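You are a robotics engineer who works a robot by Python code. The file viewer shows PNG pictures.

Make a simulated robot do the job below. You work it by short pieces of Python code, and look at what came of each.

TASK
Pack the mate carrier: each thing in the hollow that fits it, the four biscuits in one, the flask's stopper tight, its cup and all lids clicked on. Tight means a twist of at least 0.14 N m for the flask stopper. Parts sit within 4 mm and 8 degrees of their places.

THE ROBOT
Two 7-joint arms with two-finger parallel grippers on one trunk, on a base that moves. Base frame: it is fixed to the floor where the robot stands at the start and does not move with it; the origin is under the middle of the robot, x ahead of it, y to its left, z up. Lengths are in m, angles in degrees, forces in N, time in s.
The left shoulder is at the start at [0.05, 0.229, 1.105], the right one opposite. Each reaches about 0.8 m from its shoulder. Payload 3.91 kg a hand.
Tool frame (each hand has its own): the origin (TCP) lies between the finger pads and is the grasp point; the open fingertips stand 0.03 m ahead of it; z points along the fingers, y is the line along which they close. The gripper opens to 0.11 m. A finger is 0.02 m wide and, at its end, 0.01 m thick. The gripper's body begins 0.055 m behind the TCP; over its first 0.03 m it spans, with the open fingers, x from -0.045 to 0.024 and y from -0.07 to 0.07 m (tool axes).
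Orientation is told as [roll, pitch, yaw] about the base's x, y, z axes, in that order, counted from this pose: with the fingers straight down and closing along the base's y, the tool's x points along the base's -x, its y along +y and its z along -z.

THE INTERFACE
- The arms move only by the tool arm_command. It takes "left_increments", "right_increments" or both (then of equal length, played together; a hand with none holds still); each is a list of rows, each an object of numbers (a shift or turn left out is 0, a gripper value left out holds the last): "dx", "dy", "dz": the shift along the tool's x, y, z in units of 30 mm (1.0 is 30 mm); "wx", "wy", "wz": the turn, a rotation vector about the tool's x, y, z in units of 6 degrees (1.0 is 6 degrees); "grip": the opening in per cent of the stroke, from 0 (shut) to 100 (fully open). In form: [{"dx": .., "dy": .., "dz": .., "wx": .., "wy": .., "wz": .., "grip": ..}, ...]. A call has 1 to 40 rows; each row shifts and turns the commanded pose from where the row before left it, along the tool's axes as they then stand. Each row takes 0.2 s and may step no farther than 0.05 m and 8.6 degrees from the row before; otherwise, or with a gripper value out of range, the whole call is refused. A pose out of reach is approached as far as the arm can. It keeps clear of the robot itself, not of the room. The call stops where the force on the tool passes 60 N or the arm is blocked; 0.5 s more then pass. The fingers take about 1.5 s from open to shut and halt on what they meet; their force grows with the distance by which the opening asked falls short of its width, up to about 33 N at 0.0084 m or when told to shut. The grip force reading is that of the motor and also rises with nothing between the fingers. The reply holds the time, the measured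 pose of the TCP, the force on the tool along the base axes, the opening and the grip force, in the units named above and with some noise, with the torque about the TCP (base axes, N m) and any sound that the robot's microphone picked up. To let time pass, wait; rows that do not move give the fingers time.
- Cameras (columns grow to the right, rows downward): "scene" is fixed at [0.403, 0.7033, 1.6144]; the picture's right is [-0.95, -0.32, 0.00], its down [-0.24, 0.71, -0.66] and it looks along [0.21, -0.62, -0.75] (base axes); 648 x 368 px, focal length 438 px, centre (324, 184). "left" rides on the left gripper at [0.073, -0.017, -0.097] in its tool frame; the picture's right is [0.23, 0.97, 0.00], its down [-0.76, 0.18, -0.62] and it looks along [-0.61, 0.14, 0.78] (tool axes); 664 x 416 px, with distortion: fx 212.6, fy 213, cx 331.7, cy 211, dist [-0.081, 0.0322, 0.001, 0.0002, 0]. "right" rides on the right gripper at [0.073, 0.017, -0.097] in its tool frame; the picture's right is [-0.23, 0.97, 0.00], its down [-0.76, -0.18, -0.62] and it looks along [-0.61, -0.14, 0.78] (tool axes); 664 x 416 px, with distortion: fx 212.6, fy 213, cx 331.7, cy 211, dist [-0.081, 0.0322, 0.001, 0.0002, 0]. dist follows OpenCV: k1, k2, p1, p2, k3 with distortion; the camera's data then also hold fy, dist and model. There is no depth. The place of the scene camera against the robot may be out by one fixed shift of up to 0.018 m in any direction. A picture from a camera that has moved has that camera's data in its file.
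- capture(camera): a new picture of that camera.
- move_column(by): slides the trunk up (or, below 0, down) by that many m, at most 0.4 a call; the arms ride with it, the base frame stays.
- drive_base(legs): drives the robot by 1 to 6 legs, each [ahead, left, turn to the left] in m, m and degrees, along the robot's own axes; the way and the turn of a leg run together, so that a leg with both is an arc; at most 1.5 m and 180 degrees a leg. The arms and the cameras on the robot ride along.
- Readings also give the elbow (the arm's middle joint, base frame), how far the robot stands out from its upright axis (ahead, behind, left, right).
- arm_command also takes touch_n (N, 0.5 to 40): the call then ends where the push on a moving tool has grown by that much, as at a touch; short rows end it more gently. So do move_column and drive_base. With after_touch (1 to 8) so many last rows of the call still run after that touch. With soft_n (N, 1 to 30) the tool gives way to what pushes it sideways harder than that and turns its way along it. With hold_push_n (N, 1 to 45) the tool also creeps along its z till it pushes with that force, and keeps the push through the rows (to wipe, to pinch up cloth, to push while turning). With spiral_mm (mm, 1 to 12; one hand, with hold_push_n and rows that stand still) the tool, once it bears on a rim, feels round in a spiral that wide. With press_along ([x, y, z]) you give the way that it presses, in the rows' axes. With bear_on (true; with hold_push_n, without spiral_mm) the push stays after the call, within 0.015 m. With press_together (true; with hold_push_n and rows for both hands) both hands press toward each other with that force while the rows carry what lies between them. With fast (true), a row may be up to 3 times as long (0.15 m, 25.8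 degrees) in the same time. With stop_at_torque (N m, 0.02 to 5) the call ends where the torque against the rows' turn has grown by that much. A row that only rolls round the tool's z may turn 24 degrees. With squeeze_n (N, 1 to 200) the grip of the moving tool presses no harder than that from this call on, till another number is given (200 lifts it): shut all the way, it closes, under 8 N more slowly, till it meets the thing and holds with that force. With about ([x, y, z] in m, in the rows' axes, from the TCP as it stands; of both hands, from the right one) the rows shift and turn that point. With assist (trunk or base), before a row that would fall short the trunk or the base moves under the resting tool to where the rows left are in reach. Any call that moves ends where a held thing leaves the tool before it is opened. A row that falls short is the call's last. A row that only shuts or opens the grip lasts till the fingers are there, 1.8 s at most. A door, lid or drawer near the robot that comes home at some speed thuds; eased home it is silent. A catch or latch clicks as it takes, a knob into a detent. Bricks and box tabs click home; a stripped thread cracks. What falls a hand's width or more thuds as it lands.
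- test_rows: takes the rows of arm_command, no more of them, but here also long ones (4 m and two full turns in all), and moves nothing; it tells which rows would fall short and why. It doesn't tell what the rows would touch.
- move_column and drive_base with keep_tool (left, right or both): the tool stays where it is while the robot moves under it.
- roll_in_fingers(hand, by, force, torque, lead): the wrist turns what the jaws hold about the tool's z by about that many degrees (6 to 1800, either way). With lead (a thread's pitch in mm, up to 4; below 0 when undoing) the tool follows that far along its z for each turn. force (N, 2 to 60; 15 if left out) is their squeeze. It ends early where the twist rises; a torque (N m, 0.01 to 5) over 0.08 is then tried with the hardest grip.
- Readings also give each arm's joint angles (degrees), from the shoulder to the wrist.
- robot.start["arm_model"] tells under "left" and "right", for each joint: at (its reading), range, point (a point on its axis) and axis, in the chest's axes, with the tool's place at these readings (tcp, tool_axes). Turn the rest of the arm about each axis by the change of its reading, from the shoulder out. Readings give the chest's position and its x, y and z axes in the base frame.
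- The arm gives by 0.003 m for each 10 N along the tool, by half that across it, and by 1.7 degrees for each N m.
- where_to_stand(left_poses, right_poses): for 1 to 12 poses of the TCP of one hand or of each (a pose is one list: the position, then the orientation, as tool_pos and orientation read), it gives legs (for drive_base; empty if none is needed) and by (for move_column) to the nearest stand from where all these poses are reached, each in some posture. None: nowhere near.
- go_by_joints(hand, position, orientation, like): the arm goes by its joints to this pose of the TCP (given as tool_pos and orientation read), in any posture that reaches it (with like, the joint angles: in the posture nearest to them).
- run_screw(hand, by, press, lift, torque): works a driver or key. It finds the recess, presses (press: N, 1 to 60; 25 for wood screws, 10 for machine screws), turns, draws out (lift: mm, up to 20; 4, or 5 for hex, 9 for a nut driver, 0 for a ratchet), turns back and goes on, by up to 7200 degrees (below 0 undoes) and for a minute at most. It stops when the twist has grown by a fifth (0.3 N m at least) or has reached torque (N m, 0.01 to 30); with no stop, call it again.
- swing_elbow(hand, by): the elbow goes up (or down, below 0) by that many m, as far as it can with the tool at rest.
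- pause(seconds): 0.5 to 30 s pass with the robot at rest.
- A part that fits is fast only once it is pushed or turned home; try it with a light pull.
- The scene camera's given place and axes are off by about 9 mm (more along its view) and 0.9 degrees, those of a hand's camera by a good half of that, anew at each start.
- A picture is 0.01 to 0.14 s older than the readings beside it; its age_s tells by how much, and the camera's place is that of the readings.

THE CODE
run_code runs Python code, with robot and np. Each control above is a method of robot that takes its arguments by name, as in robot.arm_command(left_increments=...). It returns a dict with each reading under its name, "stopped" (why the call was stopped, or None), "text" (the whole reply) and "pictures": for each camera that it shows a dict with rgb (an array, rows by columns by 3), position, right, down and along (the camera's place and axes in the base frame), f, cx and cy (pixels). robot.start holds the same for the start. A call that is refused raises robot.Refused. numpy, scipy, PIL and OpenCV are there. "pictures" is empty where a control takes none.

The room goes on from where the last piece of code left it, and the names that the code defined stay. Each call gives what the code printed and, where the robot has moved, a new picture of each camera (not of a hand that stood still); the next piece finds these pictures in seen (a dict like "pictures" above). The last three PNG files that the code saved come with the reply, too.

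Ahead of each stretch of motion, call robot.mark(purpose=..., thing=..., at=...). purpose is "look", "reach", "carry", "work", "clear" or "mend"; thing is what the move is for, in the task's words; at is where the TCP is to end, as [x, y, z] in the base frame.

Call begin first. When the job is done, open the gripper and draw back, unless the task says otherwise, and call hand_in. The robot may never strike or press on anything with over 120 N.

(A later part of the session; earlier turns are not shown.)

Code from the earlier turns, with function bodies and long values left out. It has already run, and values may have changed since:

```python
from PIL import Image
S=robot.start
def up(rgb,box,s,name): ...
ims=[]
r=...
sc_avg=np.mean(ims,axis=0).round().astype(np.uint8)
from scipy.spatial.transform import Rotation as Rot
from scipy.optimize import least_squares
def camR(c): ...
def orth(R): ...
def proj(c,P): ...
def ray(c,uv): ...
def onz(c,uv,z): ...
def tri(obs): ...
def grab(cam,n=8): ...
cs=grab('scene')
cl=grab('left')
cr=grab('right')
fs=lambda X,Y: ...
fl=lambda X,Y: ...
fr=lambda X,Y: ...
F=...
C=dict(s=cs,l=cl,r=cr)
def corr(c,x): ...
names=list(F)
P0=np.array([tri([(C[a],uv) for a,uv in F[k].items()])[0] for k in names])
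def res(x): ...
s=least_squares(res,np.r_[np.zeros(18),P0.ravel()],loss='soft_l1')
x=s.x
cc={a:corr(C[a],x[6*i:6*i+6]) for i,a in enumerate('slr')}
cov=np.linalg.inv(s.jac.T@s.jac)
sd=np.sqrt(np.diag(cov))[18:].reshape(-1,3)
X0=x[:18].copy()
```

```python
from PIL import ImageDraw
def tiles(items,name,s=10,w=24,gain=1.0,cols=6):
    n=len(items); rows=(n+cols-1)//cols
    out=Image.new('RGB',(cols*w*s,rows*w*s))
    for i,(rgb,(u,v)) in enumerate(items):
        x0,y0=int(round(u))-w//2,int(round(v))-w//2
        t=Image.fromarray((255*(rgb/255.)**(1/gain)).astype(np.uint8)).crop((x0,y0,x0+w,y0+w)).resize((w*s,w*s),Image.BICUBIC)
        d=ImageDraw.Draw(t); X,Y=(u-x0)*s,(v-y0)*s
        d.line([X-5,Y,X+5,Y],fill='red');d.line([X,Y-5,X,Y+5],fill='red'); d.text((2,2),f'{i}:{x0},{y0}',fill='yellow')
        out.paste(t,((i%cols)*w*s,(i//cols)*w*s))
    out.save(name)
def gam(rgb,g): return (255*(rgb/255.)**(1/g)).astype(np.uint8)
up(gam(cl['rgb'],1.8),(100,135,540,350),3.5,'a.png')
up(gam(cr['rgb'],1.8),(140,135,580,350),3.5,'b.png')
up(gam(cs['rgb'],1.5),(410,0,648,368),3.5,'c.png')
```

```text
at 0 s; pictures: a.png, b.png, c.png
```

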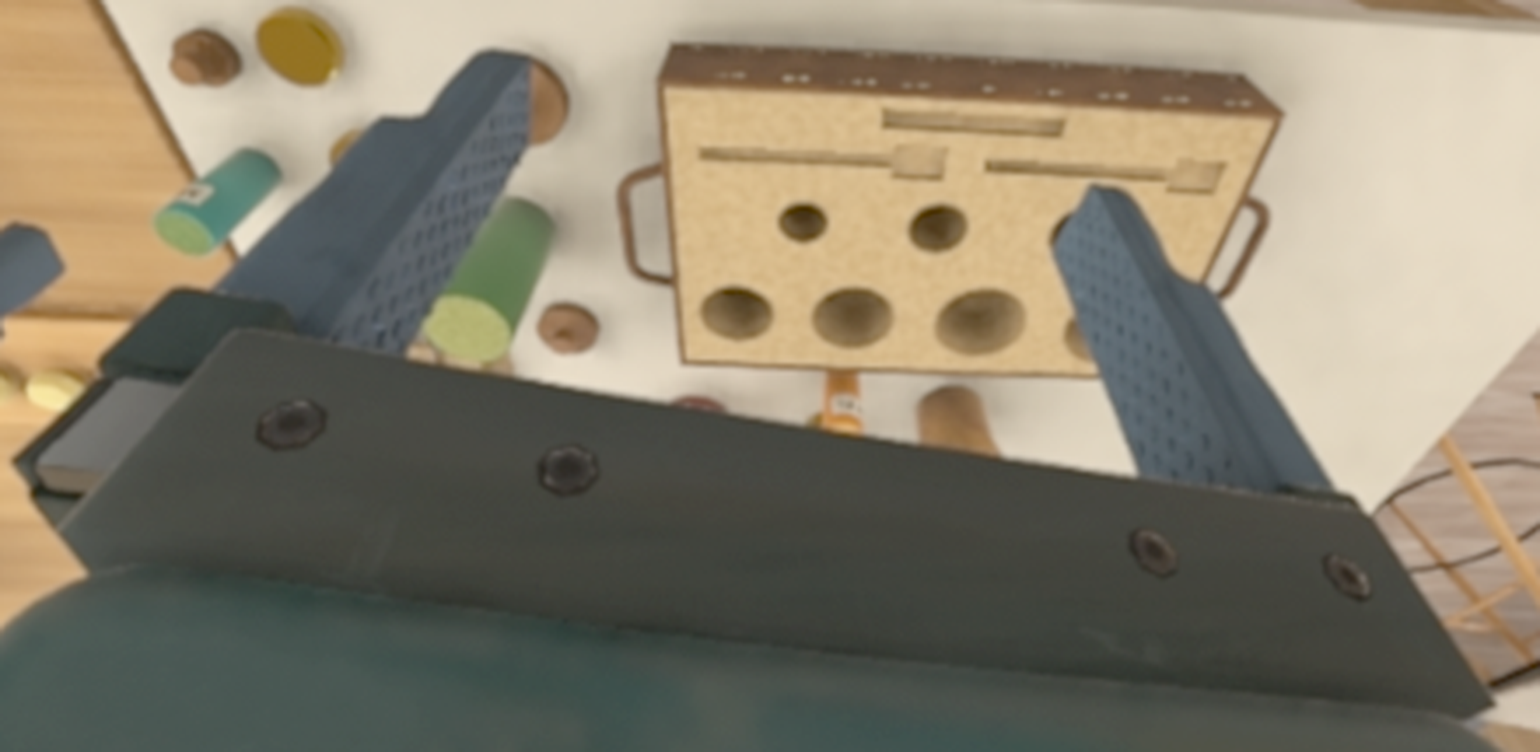

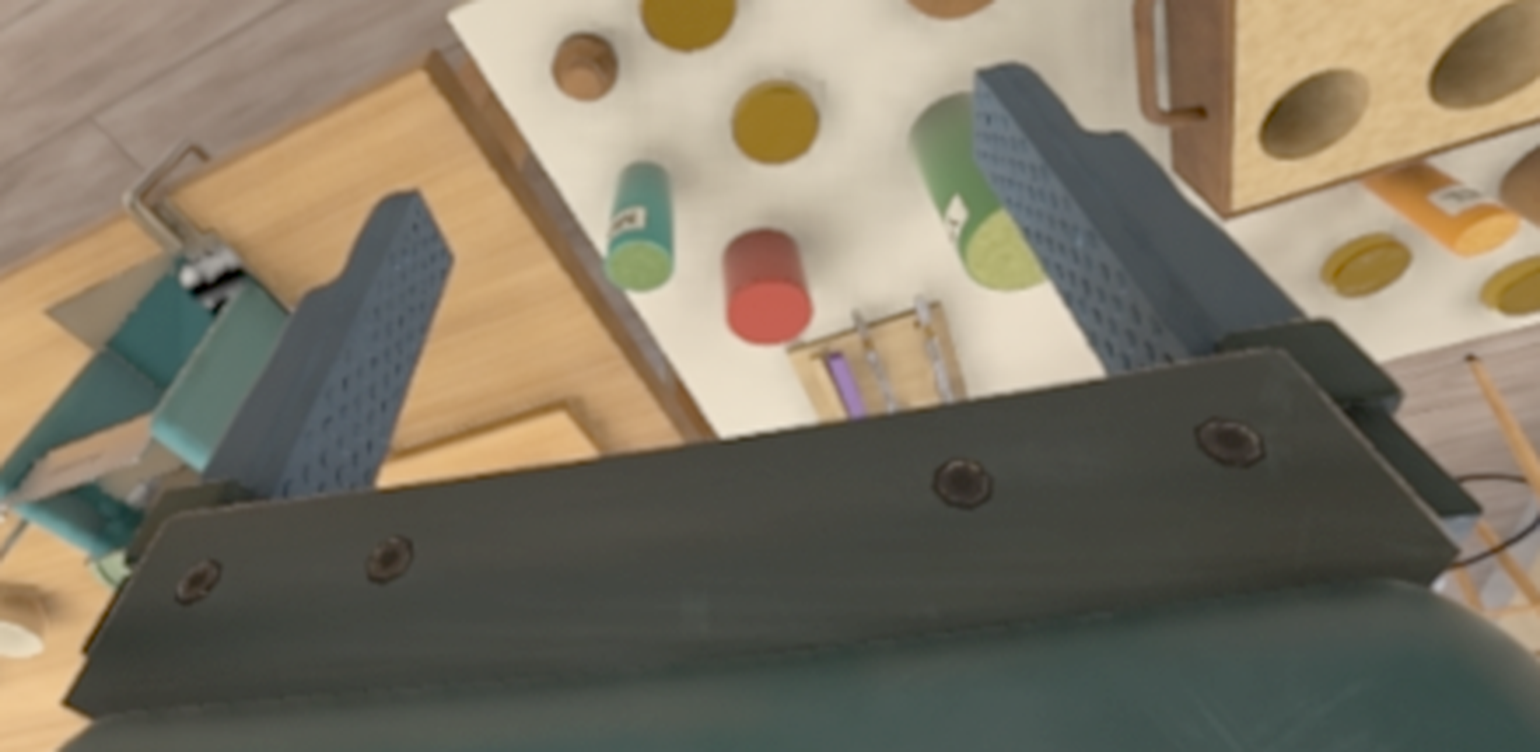

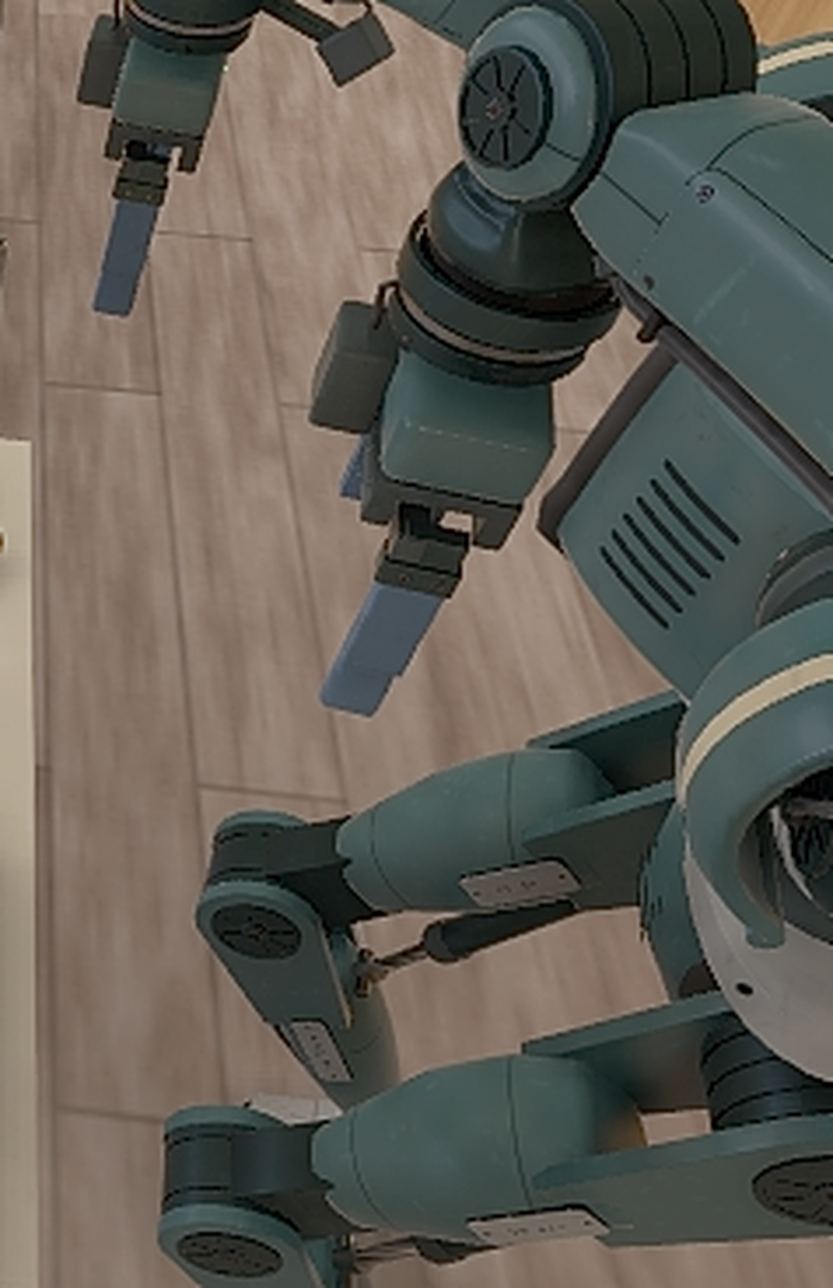

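```python
R0=np.diag([-1.,1,-1])
def Rof(o): return Rot.from_euler('xyz',o,degrees=True).as_matrix()@R0
def oOf(R): return Rot.from_matrix(R@R0.T).as_euler('xyz',degrees=True)
def toolcam(c,p,R):
    d=dict(c); d['position']=R.T@(c['position']-np.array(p))
    for k in ('right','down','along'): d[k]=R.T@c[k]
    return d
tl=toolcam(cl,S['left_tool_pos'],Rof(S['left_orientation'])); tr=toolcam(cr,S['right_tool_pos'],Rof(S['right_orientation']))
for t in (tl,tr): print(t['position'],t['right'],t['down'],t['along'])
gl=lambda X,Y:np.array([100+X/3.5,135+Y/3.5]); gr=lambda X,Y:np.array([140+X/3.5,135+Y/3.5])
G={'s1':(gl(291,423),gr(199,581)),'s2':(gl(568,469),gr(390,558)),'s3':(gl(1154,552),gr(963,483)),'s4':(gl(1347,577),gr(1230,442)),
't1':(gl(531,58),gr(417,191)),'t2':(gl(1091,184),gr(974,71)),'u1':(gl(527,145),gr(454,259)),'u2':(gl(1054,250),gr(975,157)),
'c1':(gl(58,528),gr(63,703)),'c2':(gl(1496,706),gr(1460,551))}
for k,(a,b) in G.items(): print(k,*tri([(tl,a),(tr,b)]))
for P in ([.01,-.055,.03],[.01,.055,.03],[-.01,-.055,.03],[-.01,.055,.03],[0,0,0]): print(P,proj(tl,P),proj(tr,P))
print(G)
tiles([(cl['rgb'],a) for a,b in G.values()]+[(cr['rgb'],b) for a,b in G.values()],'a.png',gain=1.8,cols=5,w=28)
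```

```text
[ 0.071  -0.0177 -0.1017] [0.2282 0.9736 0.0001] [-0.7621  0.1786 -0.6223] [-0.606   0.1418  0.7828]
[ 0.0721  0.0156 -0.0964] [-0.2276  0.9737 -0.0002] [-0.7622 -0.1782 -0.6224] [-0.606  -0.1415  0.7827]
s1 [ 0.0078 -0.0536 -0.0564] [array([ 0.9, -4. ]), array([0.1, 3.5])]
s2 [ 0.0121 -0.0266 -0.0594] [array([ 0.8, -5.1]), array([0.4, 4.9])]
s3 [ 0.0195  0.0266 -0.0646] [array([-0.3, -6.4]), array([2. , 7.5])]
s4 [ 0.0216  0.045  -0.0661] [array([-0.9, -6.9]), array([3.3, 8.6])]
t1 [-0.0018 -0.0604  0.0437] [array([-0. ,  0.8]), array([-0.3, -0.6])]
t2 [0.0071 0.0557 0.0258] [array([ 0.2, -1.3]), array([0.3, 1.4])]
u1 [-0.0254 -0.0625  0.0483] [array([-0. ,  0.1]), array([-0. , -0.1])]
u2 [-0.0122  0.0569  0.0283] [array([ 0.1, -0.8]), array([0.2, 0.8])]
c1 [ 0.0043 -0.0674 -0.0673] [array([ 2.5, -5.6]), array([-0.7,  4.8])]
c2 [ 0.0214  0.0529 -0.076 ] [array([-3.1, -9.9]), array([ 8.1, 13.2])]
[0.01, -0.055, 0.03] [[253.922  145.6726]] [[253.448  184.1261]]
[0.01, 0.055, 0.03] [[411.0994 179.589 ]] [[415.2941 149.8595]]
[-0.01, -0.055, 0.03] [[253.4872 172.5748]] [[265.1601 206.3574]]
[-0.01, 0.055, 0.03] [[399.5878 201.606 ]] [[415.221  177.1421]]
[0, 0, 0] [[333.4675 200.7615]] [[333.8155 207.0438]]
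{'s1': (array([183.1429, 255.8571]), array([196.8571, 301.    ])), 's2': (array([262.2857, 269.    ]), array([251.4286, 294.4286])), 's3': (array([429.7143, 292.7143]), array([415.1429, 273.    ])), 's4': (array([484.8571, 299.8571]), array([491.4286, 261.2857])), 't1': (array([251.7143, 151.5714]), array([259.1429, 189.5714])), 't2': (array([411.7143, 187.5714]), array([418.2857, 155.2857])), 'u1': (array([250.5714, 176.4286]), array([269.7143, 209.    ])), 'u2': (array([401.1429, 206.4286]), array([418.5714, 179.8571])), 'c1': (array([116.5714, 285.8571]), array([158.    , 335.8571])), 'c2': (array([527.4286, 336.7143]), array([557.1429, 292.4286]))}
at 0 s; pictures: a.png
```

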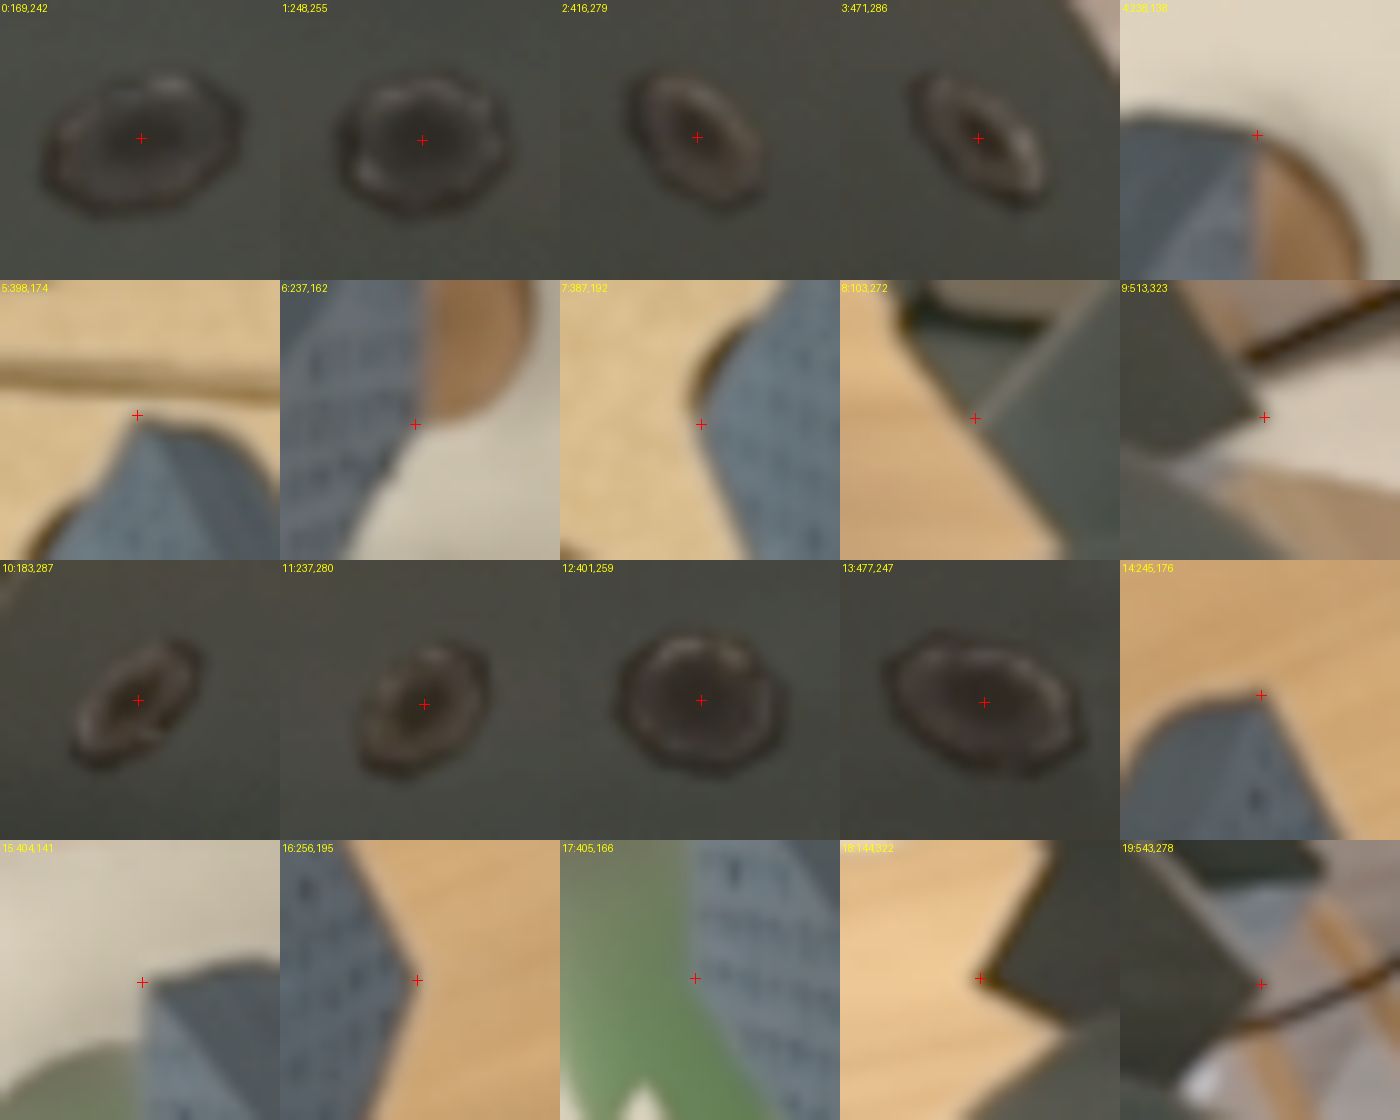

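```python
G['t1']=(G['t1'][0]+[0,.5],G['t1'][1]); G['c1']=(G['c1'][0]+[.5,.8],G['c1'][1]+[-.8,.4])
def gpts(g):
    xs,zs,y1,y2,xc,yc,zc,xt,zt,yt=g
    return {'s1':[xs,-y2,zs],'s2':[xs,-y1,zs],'s3':[xs,y1,zs],'s4':[xs,y2,zs],'c1':[xc,-yc,zc],'c2':[xc,yc,zc],
     't1':[xt,-yt,zt],'t2':[xt,yt,zt],'u1':[-xt,-yt,zt],'u2':[-xt,yt,zt]}
g0=np.array([.024,-.066,.024,.045,.024,.055,-.075,.009,.03,.055])
def gres(xl,xr,g):
    a,b=corr(tl,xl),corr(tr,xr); r=[]
    gp=gpts(g); P=np.array([gp[k] for k in G]); w=np.array([.5 if k[0]=='s' else .8 for k in G])[:,None]
    r+=list(((proj(a,P)-np.array([G[k][0] for k in G]))/w).ravel())+list(((proj(b,P)-np.array([G[k][1] for k in G]))/w).ravel())
    r+=list((g-g0)/np.array([.003,.01,.01,.01,.003,.01,.01,.001,.001,.0004]))
    return r
del F['green'],F['carNR']
F['carFR2']=F.pop('carFR')
names=list(F)
P0=np.array([tri([(cc[a],uv) for a,uv in F[k].items()])[0] for k in names])
def res(x):
    cc={a:corr(C[a],x[6*i:6*i+6]) for i,a in enumerate('slr')}
    P=x[28:].reshape(-1,3); r=[]
    for k,p in zip(names,P):
        for a,uv in F[k].items(): r+=list((proj(cc[a],p)[0]-uv)/0.4)
    r+=list(x[:3]/0.008)+list(x[3:6]/np.radians(0.6))
    for i in (1,2): r+=list(x[6*i:6*i+3]/0.0035)+list(x[6*i+3:6*i+6]/np.radians(0.5))
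    z={k:p[2] for k,p in zip(names,P)}
    for g in (['h1','h2','h3','h5','h6','slotend'],['bis1','bis2','bis3','bis4'],['lidS','lidL','lidM']):
        m=np.mean([z[k] for k in g]); r+=[(z[k]-m)/0.0005 for k in g]
    r+=gres(x[6:12],x[12:18],x[18:28])
    return np.array(r)
s=least_squares(res,np.r_[X0,g0,P0.ravel()],loss='soft_l1')
x=s.x; print(s.cost)
cov=np.linalg.inv(s.jac.T@s.jac); sd=np.sqrt(np.diag(cov))
for i in range(3): print(x[6*i:6*i+3]*1000,np.degrees(x[6*i+3:6*i+6]),sd[6*i:6*i+3]*1000,np.degrees(sd[6*i+3:6*i+6]))
print(x[18:28]); print(np.round(gres(x[6:12],x[12:18],x[18:28]),1))
print(corr(tl,x[6:12])['position'],corr(tr,x[12:18])['position'])
cc={a:corr(C[a],x[6*i:6*i+6]) for i,a in enumerate('slr')}
for k,p,e in zip(names,x[28:].reshape(-1,3),sd[28:].reshape(-1,3)):
    print(k,p,e,[np.round(proj(cc[a],p)[0]-uv,1) for a,uv in F[k].items()])
X0=x[:18].copy(); gfit=x[18:28].copy()
for h in ('left','right'):
    for sx in (-1,1):
        P=np.array(S[h+'_tool_pos'])+R0@np.array([sx*.009,.06,.03]); print(h,(proj(cc['s'],P)[0]-[410,0])*3.5)
```

```text
22.263370095755647
[ 3.6266  6.7287 30.8401] [-0.8629  0.1879 -0.2064] [4.0206 5.9802 5.4945] [0.3463 0.248  0.2143]
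[-0.1359 -4.7144  3.0184] [-0.2259  0.2652 -0.7128] [0.4247 0.9651 1.389 ] [0.2301 0.1379 0.0864]
[-2.2921 -2.4951 -2.9597] [-0.1133 -0.3557  0.2586] [0.3699 1.0271 1.4021] [0.2986 0.1438 0.1029]
[ 0.0223 -0.0622  0.0251  0.0457  0.0221  0.0541 -0.0725  0.009   0.0295  0.0551]
[ 0.  -0.   0.  -0.1 -0.1  0.1 -0.4 -0.1 -0.3 -0.9  0.2 -0.2  0.5 -0.7 -0.3  0.9  0.1  0.5  0.4 -0.2 -0.3 -0.1 -0.3  0.6 -0.2 -0.   0.  -0.2  0.7
  0.1  0.5  0.7  0.3 -0.  -0.  -0.2  0.3 -0.7  0.2  0.1 -0.6  0.4  0.1  0.1 -0.6 -0.1  0.2  0.  -0.5  0.2]
[ 0.0727 -0.0182 -0.0964] [ 0.0763  0.0142 -0.0972]
tcorner [ 0.4453 -0.2271  0.7919] [0.0022 0.0025 0.0045] [array([-0.6, -0. ]), array([-0.3, -0.2]), array([ 0.3, -0.1])]
h1 [0.5804 0.2225 0.8536] [0.0026 0.0013 0.0027] [array([-0. , -0.1]), array([-0. ,  0.1]), array([ 0.1, -0.1])]
h2 [0.5637 0.3062 0.8539] [0.0026 0.0016 0.0027] [array([0.1, 0.2]), array([ 0.3, -0.1]), array([-0.1,  0.2])]
h3 [0.5456 0.3989 0.8537] [0.0026 0.0021 0.0027] [array([ 0., -0.]), array([0.1, 0. ])]
h5 [0.49   0.2505 0.8537] [0.0021 0.0013 0.0027] [array([ 0., -0.]), array([0.1, 0. ]), array([-0.1, -0. ])]
h6 [0.4722 0.3384 0.8537] [0.0021 0.0017 0.0027] [array([-0., -0.]), array([ 0., -0.])]
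bis1 [ 0.4667 -0.0947  0.8068] [0.002  0.0011 0.0033] [array([0.4, 0.2]), array([-0.1, -0. ]), array([0.1, 0.3])]
bis2 [ 0.5494 -0.06    0.8068] [0.0025 0.0011 0.0033] [array([0.3, 0.1]), array([0. , 0.3])]
bis3 [0.7562 0.3392 0.8069] [0.004  0.0022 0.0033] [array([-0.1, -0.1]), array([ 0. , -0.1])]
bis4 [0.8049 0.464  0.807 ] [0.0046 0.0029 0.0033] [array([0.1, 0.2]), array([-0.1,  0.1])]
lidS [ 0.4897 -0.1599  0.8208] [0.0021 0.0018 0.0032] [array([0.1, 0.2]), array([0.6, 0. ]), array([-0.8,  0.2])]
lidL [0.4743 0.0483 0.8207] [0.0022 0.0009 0.0032] [array([-0.5, -0.2]), array([-0. , -0.4])]
lidM [0.6774 0.0906 0.8205] [0.0035 0.0015 0.0032] [array([ 0.3, -0.1]), array([0.1, 0.9])]
teal [ 0.5792 -0.1498  0.8764] [0.0027 0.0015 0.0033] [array([-0. , -0.5]), array([0.2, 0.1]), array([-0.1, -0.2])]
orange [0.6718 0.3267 0.8734] [0.0032 0.0018 0.0028] [array([-0. , -0.1]), array([ 0. , -0.1])]
cup [ 0.6562 -0.085   0.8506] [0.0032 0.0014 0.0033] [array([0., 0.]), array([-0.,  0.])]
slotend [0.4546 0.175  0.8537] [0.0019 0.0011 0.0027] [array([-0.4,  0. ]), array([-0.6, -0. ]), array([ 0.1, -0.2])]
carFR2 [0.6433 0.1891 0.8545] [0.0029 0.0013 0.0029] [array([-0. ,  0.1]), array([-0.2, -0. ]), array([0.1, 0. ])]
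left [328.2102 696.7212]
left [377.2581 708.9378]
right [ 98.9144 300.9289]
right [132.3019 307.7283]
at 0 s; pictures: none, as the robot has not moved
```

```python
ZT=0.791; ZC=0.8537
c=cc['s']
def diam(c,a,b,P):
    da,db=ray(c,a)[0],ray(c,b)[0]
    return 2*np.linalg.norm(P-c['position'])*np.sin(np.arccos(da@db)/2)
for k,(a,b) in dict(h1=((762,605),(872,605)),h2=((724,753),(856,753)),h3=((677,944),(835,944)),h5=((939,701),(1010,701)),h6=((911,873),(1003,873)),h7=((876,1095),(992,1095))).items():
    A,B=onz(c,fs(*a),ZC),onz(c,fs(*b),ZC); print(k,(A+B)/2,np.linalg.norm(A-B))
for k,(a,b,z) in dict(bis1=((1118,294),(1204,294),.807),bis3=((357,745),(466,745),.807),teal=((989,116),(1051,116),.876),orange=((524,703),(593,703),.8734),green=((861,290),(969,290),.905),cup=((824,184),(914,184),.85),
   lidS=((1118,219),(1178,219),.805),lidM=((689,426),(780,426),.805),lidL=((1038,462),(1155,462),.805),
   blueb=((248,574),(340,574),ZT),flaskb=((424,552),(555,552),ZT),gourdb=((345,968),(490,968),ZT),orangeb=((543,782),(605,782),ZT),tealb=((983,210),(1041,210),ZT),greenb=((860,425),(958,425),ZT),stopb=((430,226),(493,226),ZT)).items():
    A,B=onz(c,fs(*a),z),onz(c,fs(*b),z); print(k,(A+B)/2,np.linalg.norm(A-B))
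print('table',onz(c,fs(1236,184),ZT),onz(c,fs(441,112),ZT),onz(c,fs(0,1095),ZT),onz(c,fs(1241,1150),ZT),onz(cc['l'],[1362/2.2,325/2.2],ZT))
print('lid4',onz(c,fs(357,405),.805))
print('knee',tri([(c,[410+255/3.5,820/3.5]),(cc['l'],[500/2.2,30/2.2])]),tri([(c,[410+205/3.5,1140/3.5]),(cc['l'],[705/2.2,90/2.2])]))
print('feet',onz(cc['l'],[560/2.2,200/2.2],0),onz(cc['l'],[975/2.2,222/2.2],0),onz(cc['r'],[705/2.2,190/2.2],0))
up(cs['rgb'],(190,110,320,200),11,'a.png');up(cs['rgb'],(135,240,275,350),10,'b.png');up(cr['rgb'],(340,195,440,265),12,'c.png')
```

```text
h1 [0.5803 0.2228 0.8537] 0.0552665955900636
h2 [0.5641 0.3059 0.8537] 0.062227334501132645
h3 [0.5456 0.399  0.8537] 0.06899031500311975
h5 [0.4898 0.2504 0.8537] 0.034250745485158045
h6 [0.4721 0.3385 0.8537] 0.04135030989833368
h7 [0.4527 0.4359 0.8537] 0.04791384199169087
bis1 [ 0.4678 -0.0948  0.807 ] 0.053450009052836533
bis3 [0.7556 0.3393 0.807 ] 0.054711023037272835
teal [ 0.5787 -0.1486  0.876 ] 0.038625286744305216
orange [0.6714 0.3267 0.8734] 0.03227825035546295
green [0.5869 0.0444 0.905 ] 0.058696635803194334
cup [ 0.6565 -0.0857  0.85  ] 0.05589416428687323
lidS [ 0.4906 -0.1606  0.805 ] 0.03888553011069948
lidM [0.6795 0.0898 0.805 ] 0.052927570222944136
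lidL [0.4738 0.0471 0.805 ] 0.06706335886729238
blueb [0.8752 0.2579 0.791 ] 0.0506966970917732
flaskb [0.78   0.2093 0.791 ] 0.07300278586371267
gourdb [0.7036 0.4369 0.791 ] 0.06796810719112571
orangeb [0.6752 0.3243 0.791 ] 0.03130822886350192
tealb [ 0.5792 -0.1547  0.791 ] 0.03840586508879378
greenb [0.587  0.0445 0.791 ] 0.05812080941393089
stopb [ 0.9157 -0.0216  0.791 ] 0.041179245673860956
table [ 0.4438 -0.2286  0.791 ] [ 0.982  -0.1199  0.791 ] [0.8519 0.5501 0.791 ] [0.3221 0.3933 0.791 ] [0.2295 0.8739 0.791 ]
lid4 [0.8947 0.1473 0.805 ]
knee (array([ 0.2093, -0.0618,  0.618 ]), [array([0.8, 0.7]), array([-0.6,  1.2])]) (array([0.202 , 0.1532, 0.5232]), [array([-1.2, -0.9]), array([ 0.7, -1.2])])
feet [ 0.4928 -0.1718  0.    ] [0.2899 0.8327 0.    ] [ 0.4748 -0.1656  0.    ]
at 0 s; pictures: a.png, b.png, c.png
```

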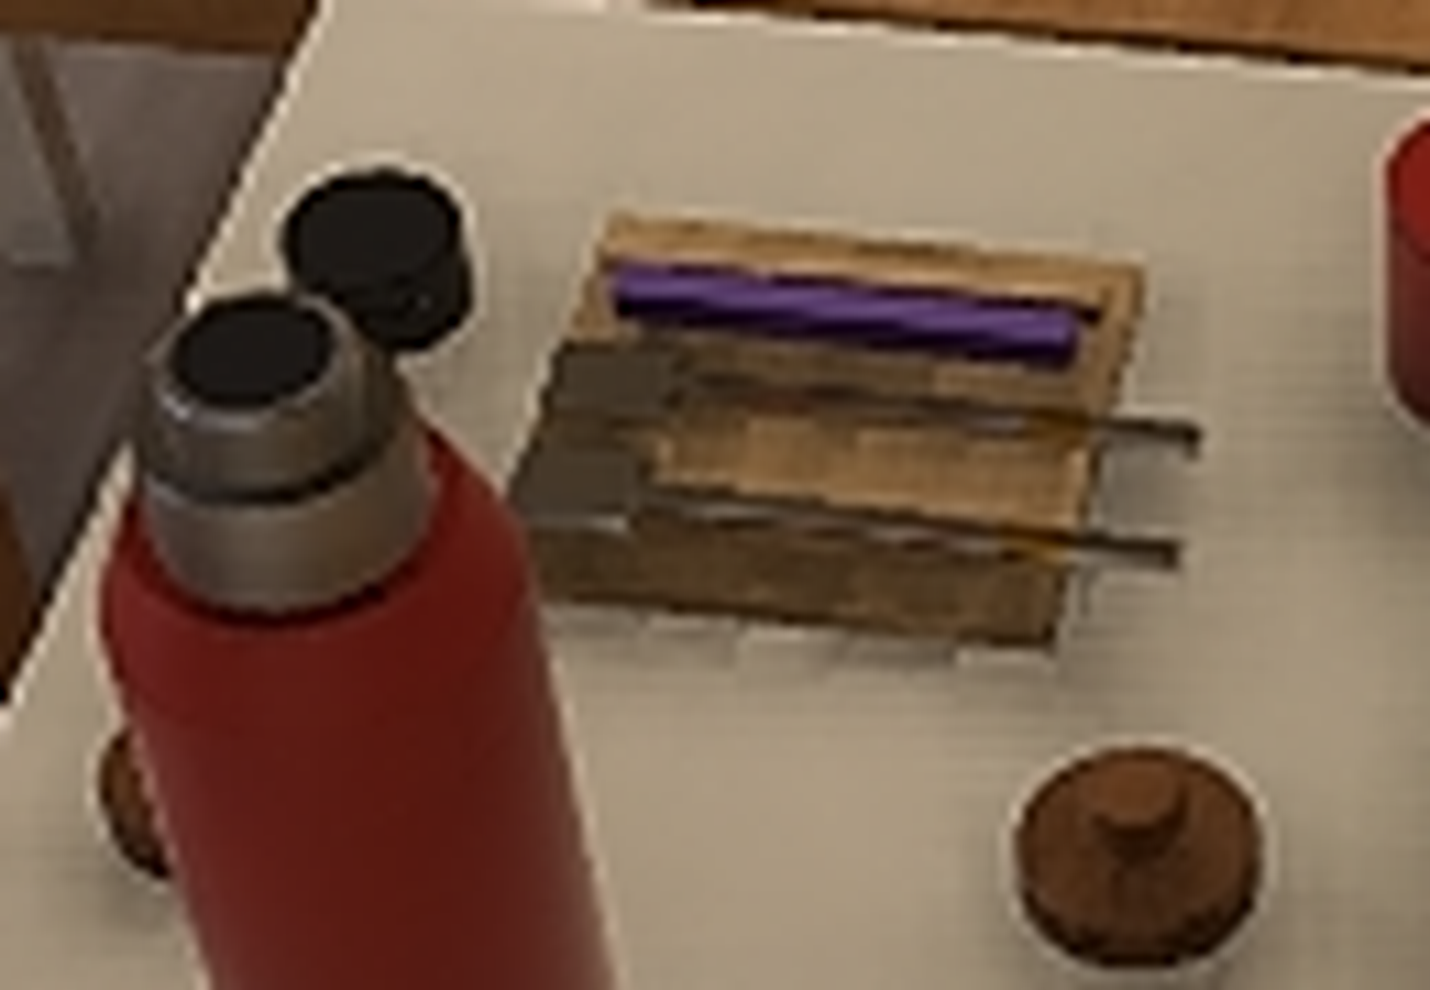

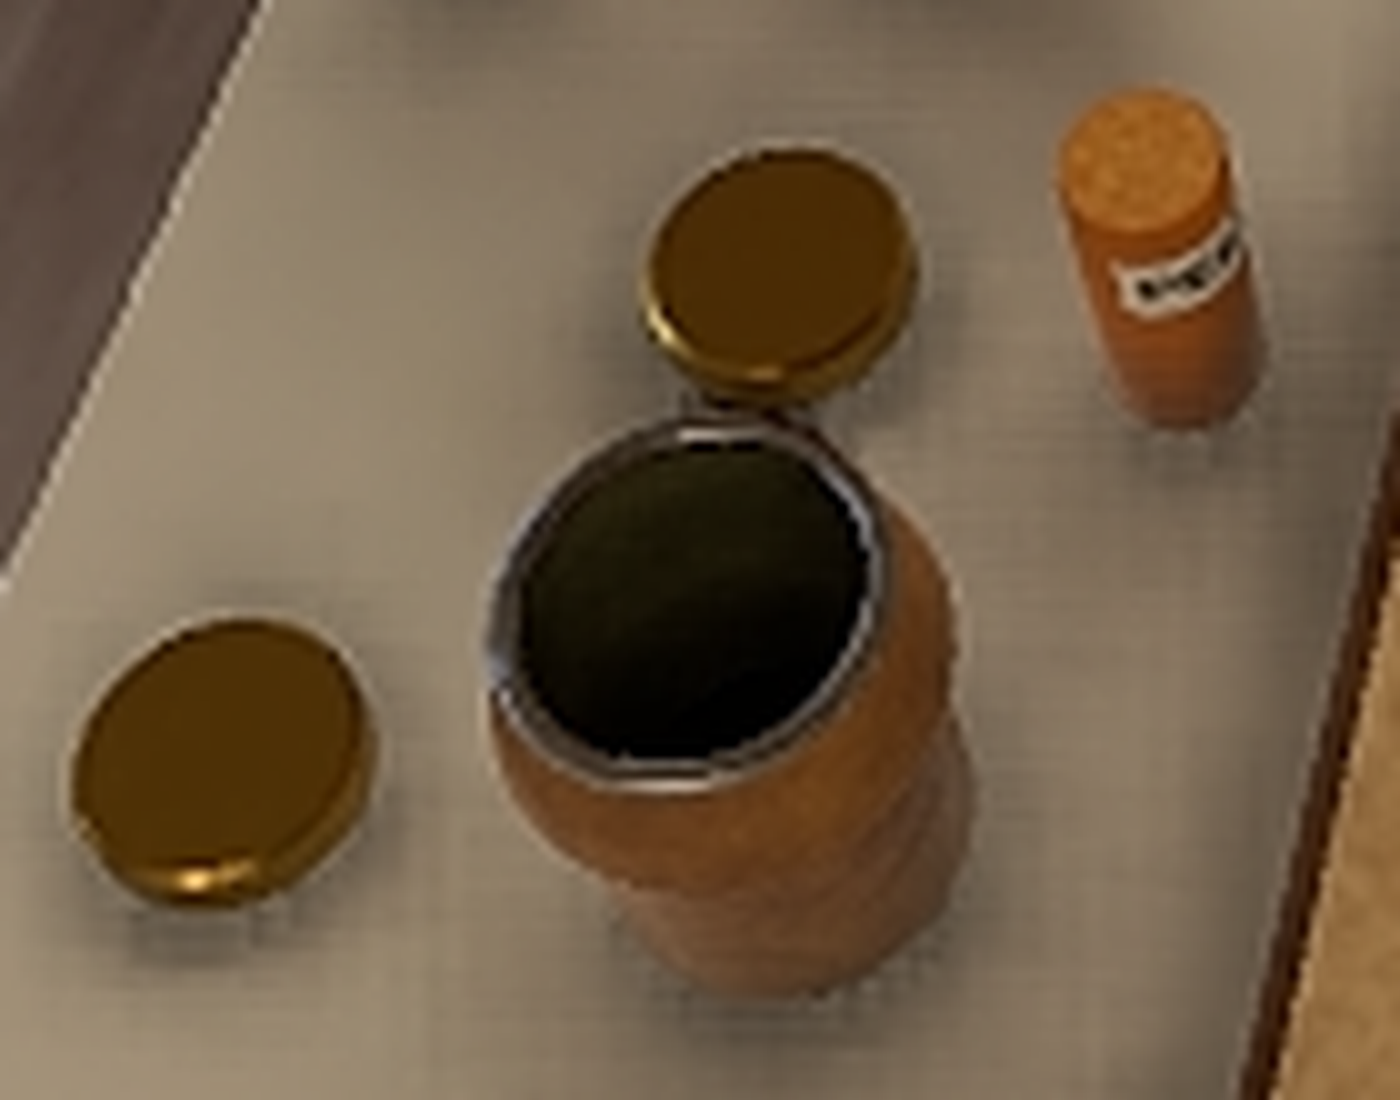

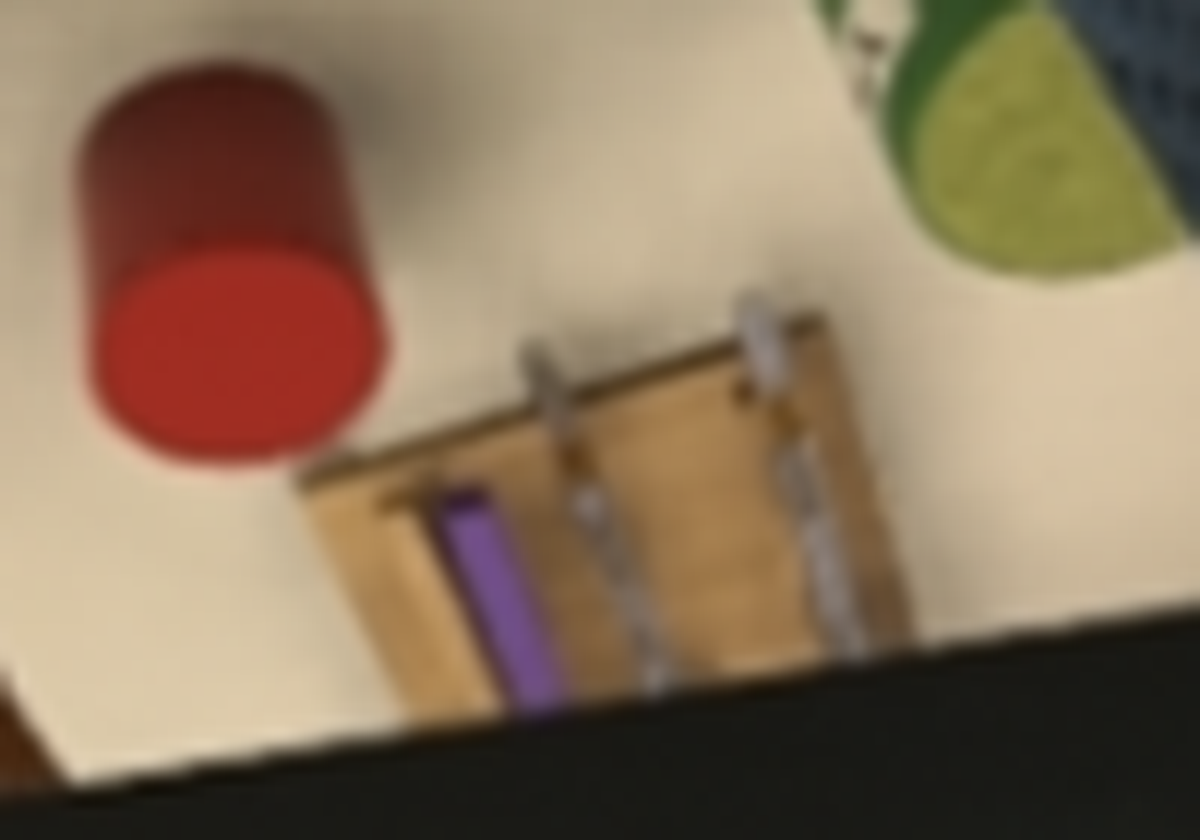

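```python
TH=11.2
Rt=Rot.from_euler('z',TH,degrees=True).as_matrix()
def W(u,v,z): return Rt@np.array([u,v,z])
def UV(p): return Rt.T@np.array(p)
last=dict(S)
def pose(h): return np.array(last[h+'_tool_pos'],float),Rof(last[h+'_orientation'])
def torows(p,R,seq):
    rows=[]
    for q in seq:
        d=R.T@(q[0]-p)/0.03; w=np.degrees(Rot.from_matrix(R.T@q[1]).as_rotvec())/6
        r=dict(dx=d[0],dy=d[1],dz=d[2],wx=w[0],wy=w[1],wz=w[2]); r={k:float(v) for k,v in r.items()}
        if len(q)>2 and q[2] is not None: r['grip']=float(np.clip(q[2]/0.11*100,0,100))
        rows.append(r); p,R=q[0],q[1]
    return rows
def test(h,seq):
    p,R=pose(h); return robot.test_rows(**{h+'_increments':torows(p,R,seq)})
for z in (0.95,0.85,0.75,0.62):
    r=test('right',[(np.array([0.35,-0.05,z]),Rof([0,0,90]))]+[(np.array([x,-0.05,z]),Rof([0,0,90])) for x in np.arange(0.33,0.1,-0.02)])
    print(z,r['text'])
print(r.keys())
print(robot.where_to_stand(right_poses=[[0.916,-0.022,0.83,0,0,11]]))
up(gam(cs['rgb'],1.8),(500,60,648,368),4,'c.png')
```

```text
0.95 right hand would fall short: row 1, 2, 9, 10, 11, 12, 13 (row 1: joint 7 at its end (1 is at the shoulder); short by 0.013 m and 7.0 degrees; no clear posture reaches the last pose from here; it does with the base -0.1 m ahead and 0.0 to the left; with assist the robot looks for a place from which the rows are in reach)
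0.85 right hand would fall short: row 1, 2, 10, 11, 12, 13 (row 1: joint 7 at its end (1 is at the shoulder); short by 0.016 m and 6.0 degrees; no clear posture reaches the last pose from here; it does with the base -0.1 m ahead and 0.0 to the left; with assist the robot looks for a place from which the rows are in reach)
0.75 right hand would fall short: row 10, 11, 12, 13 (row 10: the arm would meet the robot's body; short by 0.008 m and 0.0 degrees; no clear posture reaches the last pose from here; it does with the base -0.071 m ahead and 0.071 to the left; with assist the robot looks for a place from which the rows are in reach)
0.62 right hand would fall short: row 8, 9, 10, 11, 12, 13 (row 8: the arm would meet the robot's body; short by 0.023 m and 0.0 degrees; no clear posture reaches the last pose from here; it does with the base -0.1 m ahead and 0.0 to the left and the trunk moved by -0.3; with assist the robot looks for a place from which the rows are in reach)
dict_keys(['stopped', 'text', 'right hand would fall short', 'pictures'])
{'stopped': None, 'text': 'legs: [[1.05, 0.45, 0.0]]\nby: 0.0', 'legs': [[1.05, 0.45, 0.0]], 'by': 0.0, 'pictures': {}}
at 0 s; pictures: scene, c.png
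```

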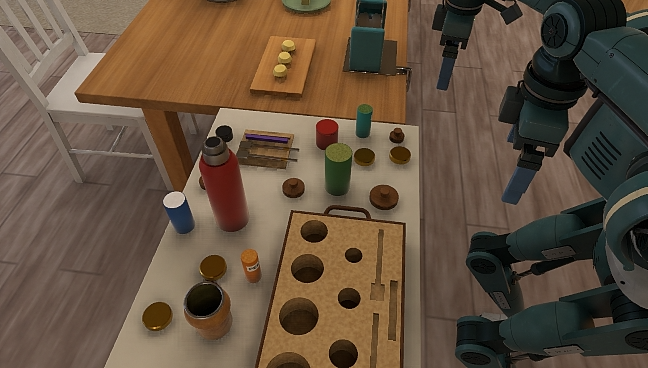

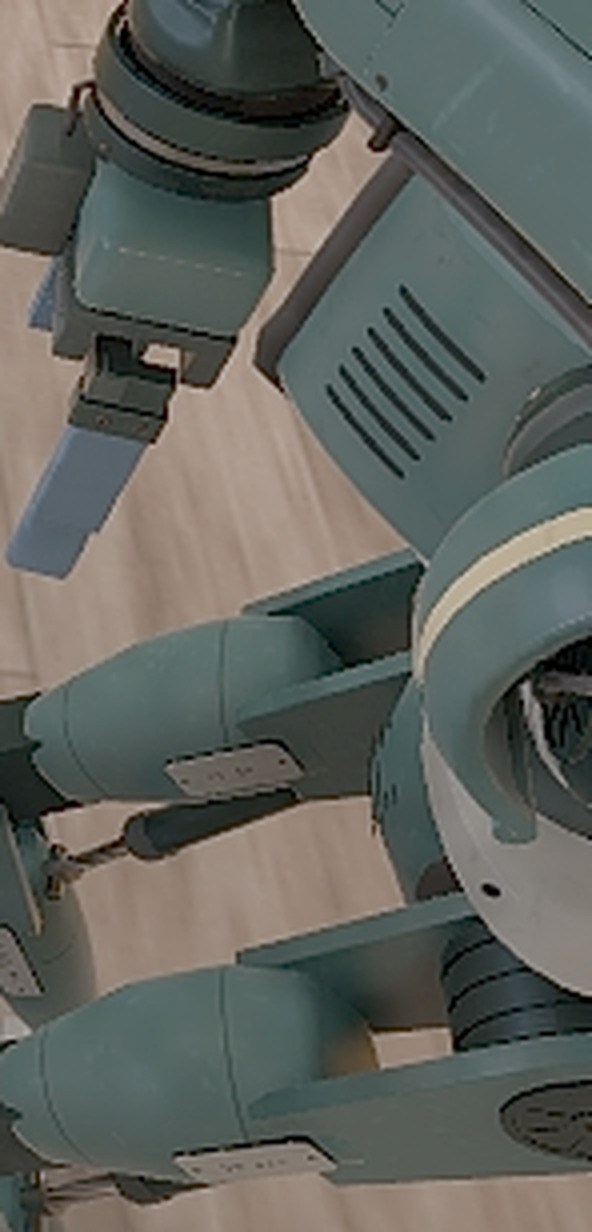

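```python
for u in (0.7,0.75,0.8,0.83,0.86):
    p=W(u,-0.1,0.83)
    r=robot.where_to_stand(right_poses=[list(map(float,p))+[0,0,-169]])
    print(u,r['text'].replace('\n',' '),UV(list(r['legs'][0][:2])+[0]) if r['legs'] else '')
def Rtool(yaw,tilt=0):
    # yaw relative to table; tilt>0 turns the fingers toward the camera side (tool +x)
    return Rof([0,0,TH+yaw])@Rot.from_euler('y',tilt,degrees=True).as_matrix()
for t in (15,30,45):
    R=Rtool(180,t); p=W(.9,-0.1,0.83)
    r=robot.where_to_stand(right_poses=[list(map(float,p))+list(map(float,oOf(R)))])
    print(t,R[:,2],r['text'].replace('\n',' '),UV(list(r['legs'][0][:2])+[0]) if r['legs'] else '')
AM=S['arm_model']
def fk(h,q):
    m=AM[h]; R=np.eye(3); t=np.zeros(3); pts=[]
    for i in range(7):
        a=np.array(m['axis'][i]); a/=np.linalg.norm(a); p=np.array(m['point'][i])
        pts.append(R@p+t)
        Ri=Rot.from_rotvec(a*np.radians(q[i]-m['at'][i])).as_matrix()
        t=t+R@(p-Ri@p); R=R@Ri
    return R@np.array(m['tcp'])+t,R@np.array(m['tool_axes']).T,np.array(pts)
for q4 in (2,10,20,30,40,60,144):
    p,R,pts=fk('right',[0,0,0,q4,0,0,0]); print(q4,np.linalg.norm(pts[5]-pts[1]),pts[3],pts[5])
seq=[(np.array([0.45,-0.2,1.0]),Rof([0,0,-90])),(np.array([0.55,-0.229,.84]),Rof([0,0,-170]))]+[(np.array([x,-0.229,.84]),Rof([0,0,-170])) for x in np.arange(0.58,0.70,0.01)]
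print(test('right',seq)['text'])
```

```text
0.7 legs: [[0.225, 0.075, 0.0]] by: 0.0 [0.2353 0.0299 0.    ]
0.75 legs: [[0.225, 0.075, 0.0], [0.0, 0.0, 15.0]] by: 0.0 [0.2353 0.0299 0.    ]
0.8 legs: [[0.225, 0.15, 0.0], [0.0, 0.0, 15.0]] by: 0.0 [0.2499 0.1034 0.    ]
0.83 legs: [[0.15, 0.0, 0.0], [0.0, 0.0, 60.0]] by: 0.0 [ 0.1471 -0.0291  0.    ]
0.86 legs: [[0.15, 0.075, 0.0], [0.0, 0.0, 60.0]] by: -0.1 [0.1617 0.0444 0.    ]
15 [ 0.2539  0.0503 -0.9659] legs: [[0.15, 0.075, 0.0], [0.0, 0.0, 60.0]] by: 0.0 [0.1617 0.0444 0.    ]
30 [ 0.4905  0.0971 -0.866 ] legs: [[0.225, 0.15, 0.0], [0.0, 0.0, 15.0]] by: -0.1 [0.2499 0.1034 0.    ]
45 [ 0.6936  0.1373 -0.7071] legs: [[0.225, 0.15, 0.0], [0.0, 0.0, 15.0]] by: 0.0 [0.2499 0.1034 0.    ]
2 0.6105748658878187 [ 0.07  -0.229 -0.31 ] [ 0.0605 -0.2291 -0.6105]
10 0.6111347754710801 [ 0.07  -0.229 -0.31 ] [ 0.1024 -0.2291 -0.6089]
20 0.6076499041232566 [ 0.07  -0.229 -0.31 ] [ 0.1538 -0.2291 -0.5987]
30 0.5995417279920944 [ 0.07  -0.229 -0.31 ] [ 0.2027 -0.2291 -0.5798]
40 0.5868720080253637 [ 0.07  -0.229 -0.31 ] [ 0.2475 -0.2291 -0.5526]
60 0.5482680134316207 [ 0.07  -0.229 -0.31 ] [ 0.3198 -0.2291 -0.4773]
144 0.22672665004738646 [ 0.07  -0.229 -0.31 ] [ 0.2625 -0.2291 -0.0791]
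right hand would fall short: row 12, 13, 14 (row 12: the arm is stretched; short by 0.013 m and 0.0 degrees; no clear posture reaches the last pose from here; it does with the base 0.1 m ahead and 0.0 to the left; it does with the tool turned by [5.0, -30.0, 0.0] degrees about the base axes; with assist the robot looks for a place from which the rows are in reach)
at 0 s; pictures: scene
```

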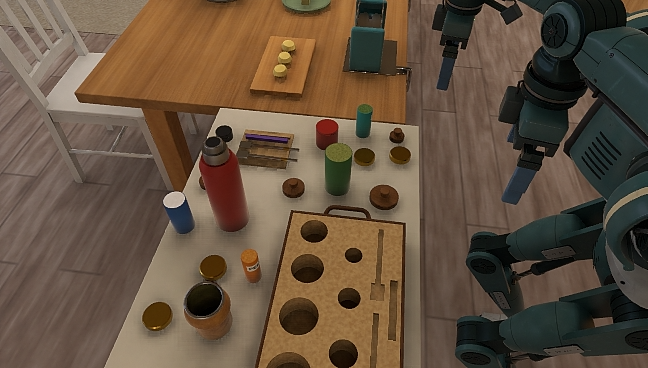

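```python
IM=[dict(cam='s',c=cs,tag='s0'),dict(cam='l',c=cl,tag='l0',tool=pose('left'),op=.11),dict(cam='r',c=cr,tag='r0',tool=pose('right'),op=.11)]
def upd(r,show=True):
    last.update({k:v for k,v in r.items() if k!='pictures'})
    if show: print(r['text'])
    return r
tg=W(0.238,0.16,0)[:2]-np.array(S['robot x, y, heading'][:2]); th=np.radians(21)
al=Rot.from_euler('z',-th/2).as_matrix()[:2,:2]@tg/(np.sin(th/2)/(th/2))
print(al)
robot.mark(purpose='reach',thing='mate carrier',at=[0.393,0.498,1.16])
r=upd(robot.drive_base(legs=[[float(al[0]),float(al[1]),21.0]]))
```

```text
[0.2391 0.1637]
clock: 2.3
left_tool_pos: [0.3907, 0.4991, 1.1622]
left_orientation: [0.0, 0.1, 20.8]
left_contact_force: [-0.2, 0.1, -0.1]
left_torque: [0.0, -0.01, 0.0]
left_opening: 0.11
left_grip_force: 0.1
left_joint angles: [-10.6, 132.9, 50.5, 119.5, -36.9, 92.9, -125.0]
left_elbow: [0.1346, 0.6558, 1.3203]
right_tool_pos: [0.6106, 0.2678, 1.1044]
right_orientation: [0.0, 0.0, 20.9]
right_contact_force: [-0.5, 0.1, -0.7]
right_torque: [-0.01, -0.01, -0.04]
right_opening: 0.1098
right_grip_force: 0.2
right_joint angles: [100.2, 25.4, -67.1, 98.2, -75.7, 115.2, -102.1]
right_elbow: [0.6333, -0.0018, 1.1625]
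trunk travel left (down, up): [-0.325, 0.178]
robot x, y, heading: [0.193, 0.2043, 21.3]
stands out: [0.453, 0.295, 0.516, 0.412]
chest position: [0.1992, 0.2026, 1.1062]
chest axes: [[0.9338, 0.3578, -0.0003], [-0.3578, 0.9338, -0.0001], [0.0002, 0.0002, 1.0]]
at 2 s; pictures: scene, right, left
```

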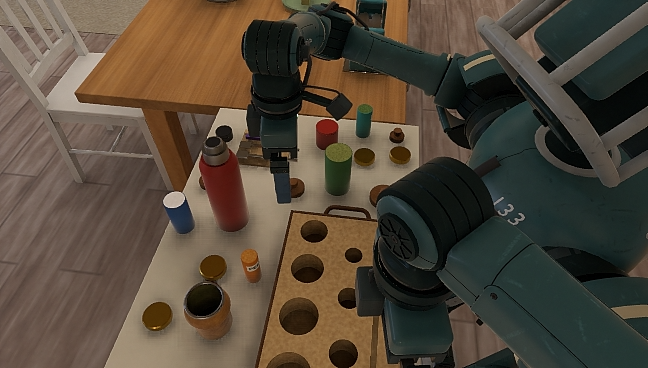

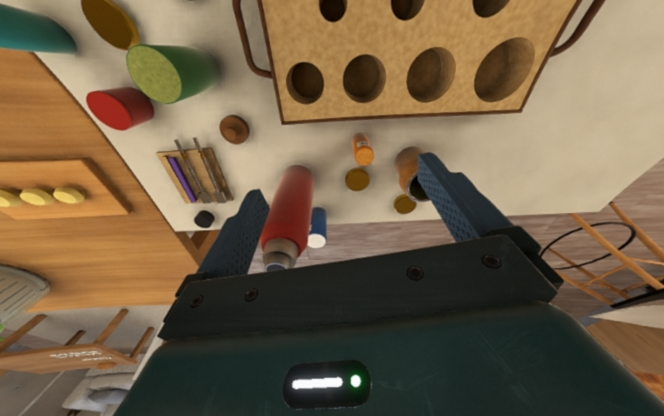

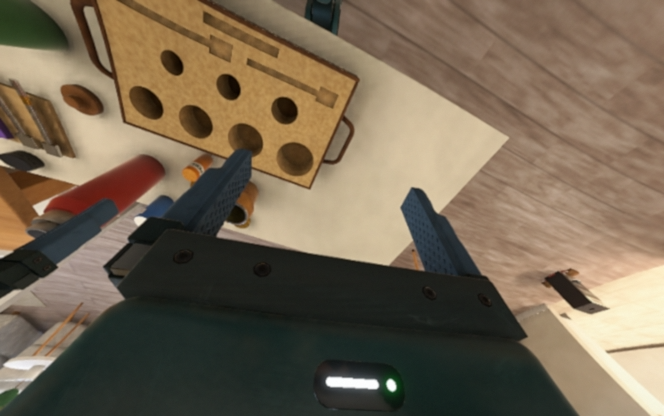

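```python
H={'l':'left','r':'right'}
def snap(a,tag,n=6):
    c=grab(H.get(a,'scene'),n); d=dict(cam=a,c=c,tag=tag)
    if a in H: d['tool']=pose(H[a]); d['op']=last[H[a]+'_opening']
    IM.append(d); return d
a=snap('l','l1');b=snap('r','r1')
for d in IM:
    if 'tool' in d:
        t=toolcam(d['c'],*d['tool']); print(d['tag'],t['position'],t['along'],t['right'])
for i in range(3): print(robot.capture(camera='left')['pictures']['left']['position'])
print(seen['left']['position'])
up(b['c']['rgb'],(60,0,350,280),4.5,'a.png');up(b['c']['rgb'],(260,0,600,260),4.3,'b.png');up(a['c']['rgb'],(0,0,370,250),4,'c.png')
```

```text
l0 [ 0.071  -0.0177 -0.1017] [-0.606   0.1418  0.7828] [0.2282 0.9736 0.0001]
r0 [ 0.0721  0.0156 -0.0964] [-0.606  -0.1415  0.7827] [-0.2276  0.9737 -0.0002]
l1 [ 0.0731 -0.0187 -0.0975] [-0.6058  0.1427  0.7826] [0.2301 0.9731 0.0007]
r1 [ 0.0731  0.0182 -0.0971] [-0.6066 -0.1407  0.7824] [-0.2264  0.974  -0.0003]
[0.3292 0.4557 1.2598]
[0.3292 0.4557 1.2598]
[0.3292 0.4557 1.2598]
[0.3292 0.4557 1.2598]
at 2 s; pictures: a.png, b.png, c.png
```

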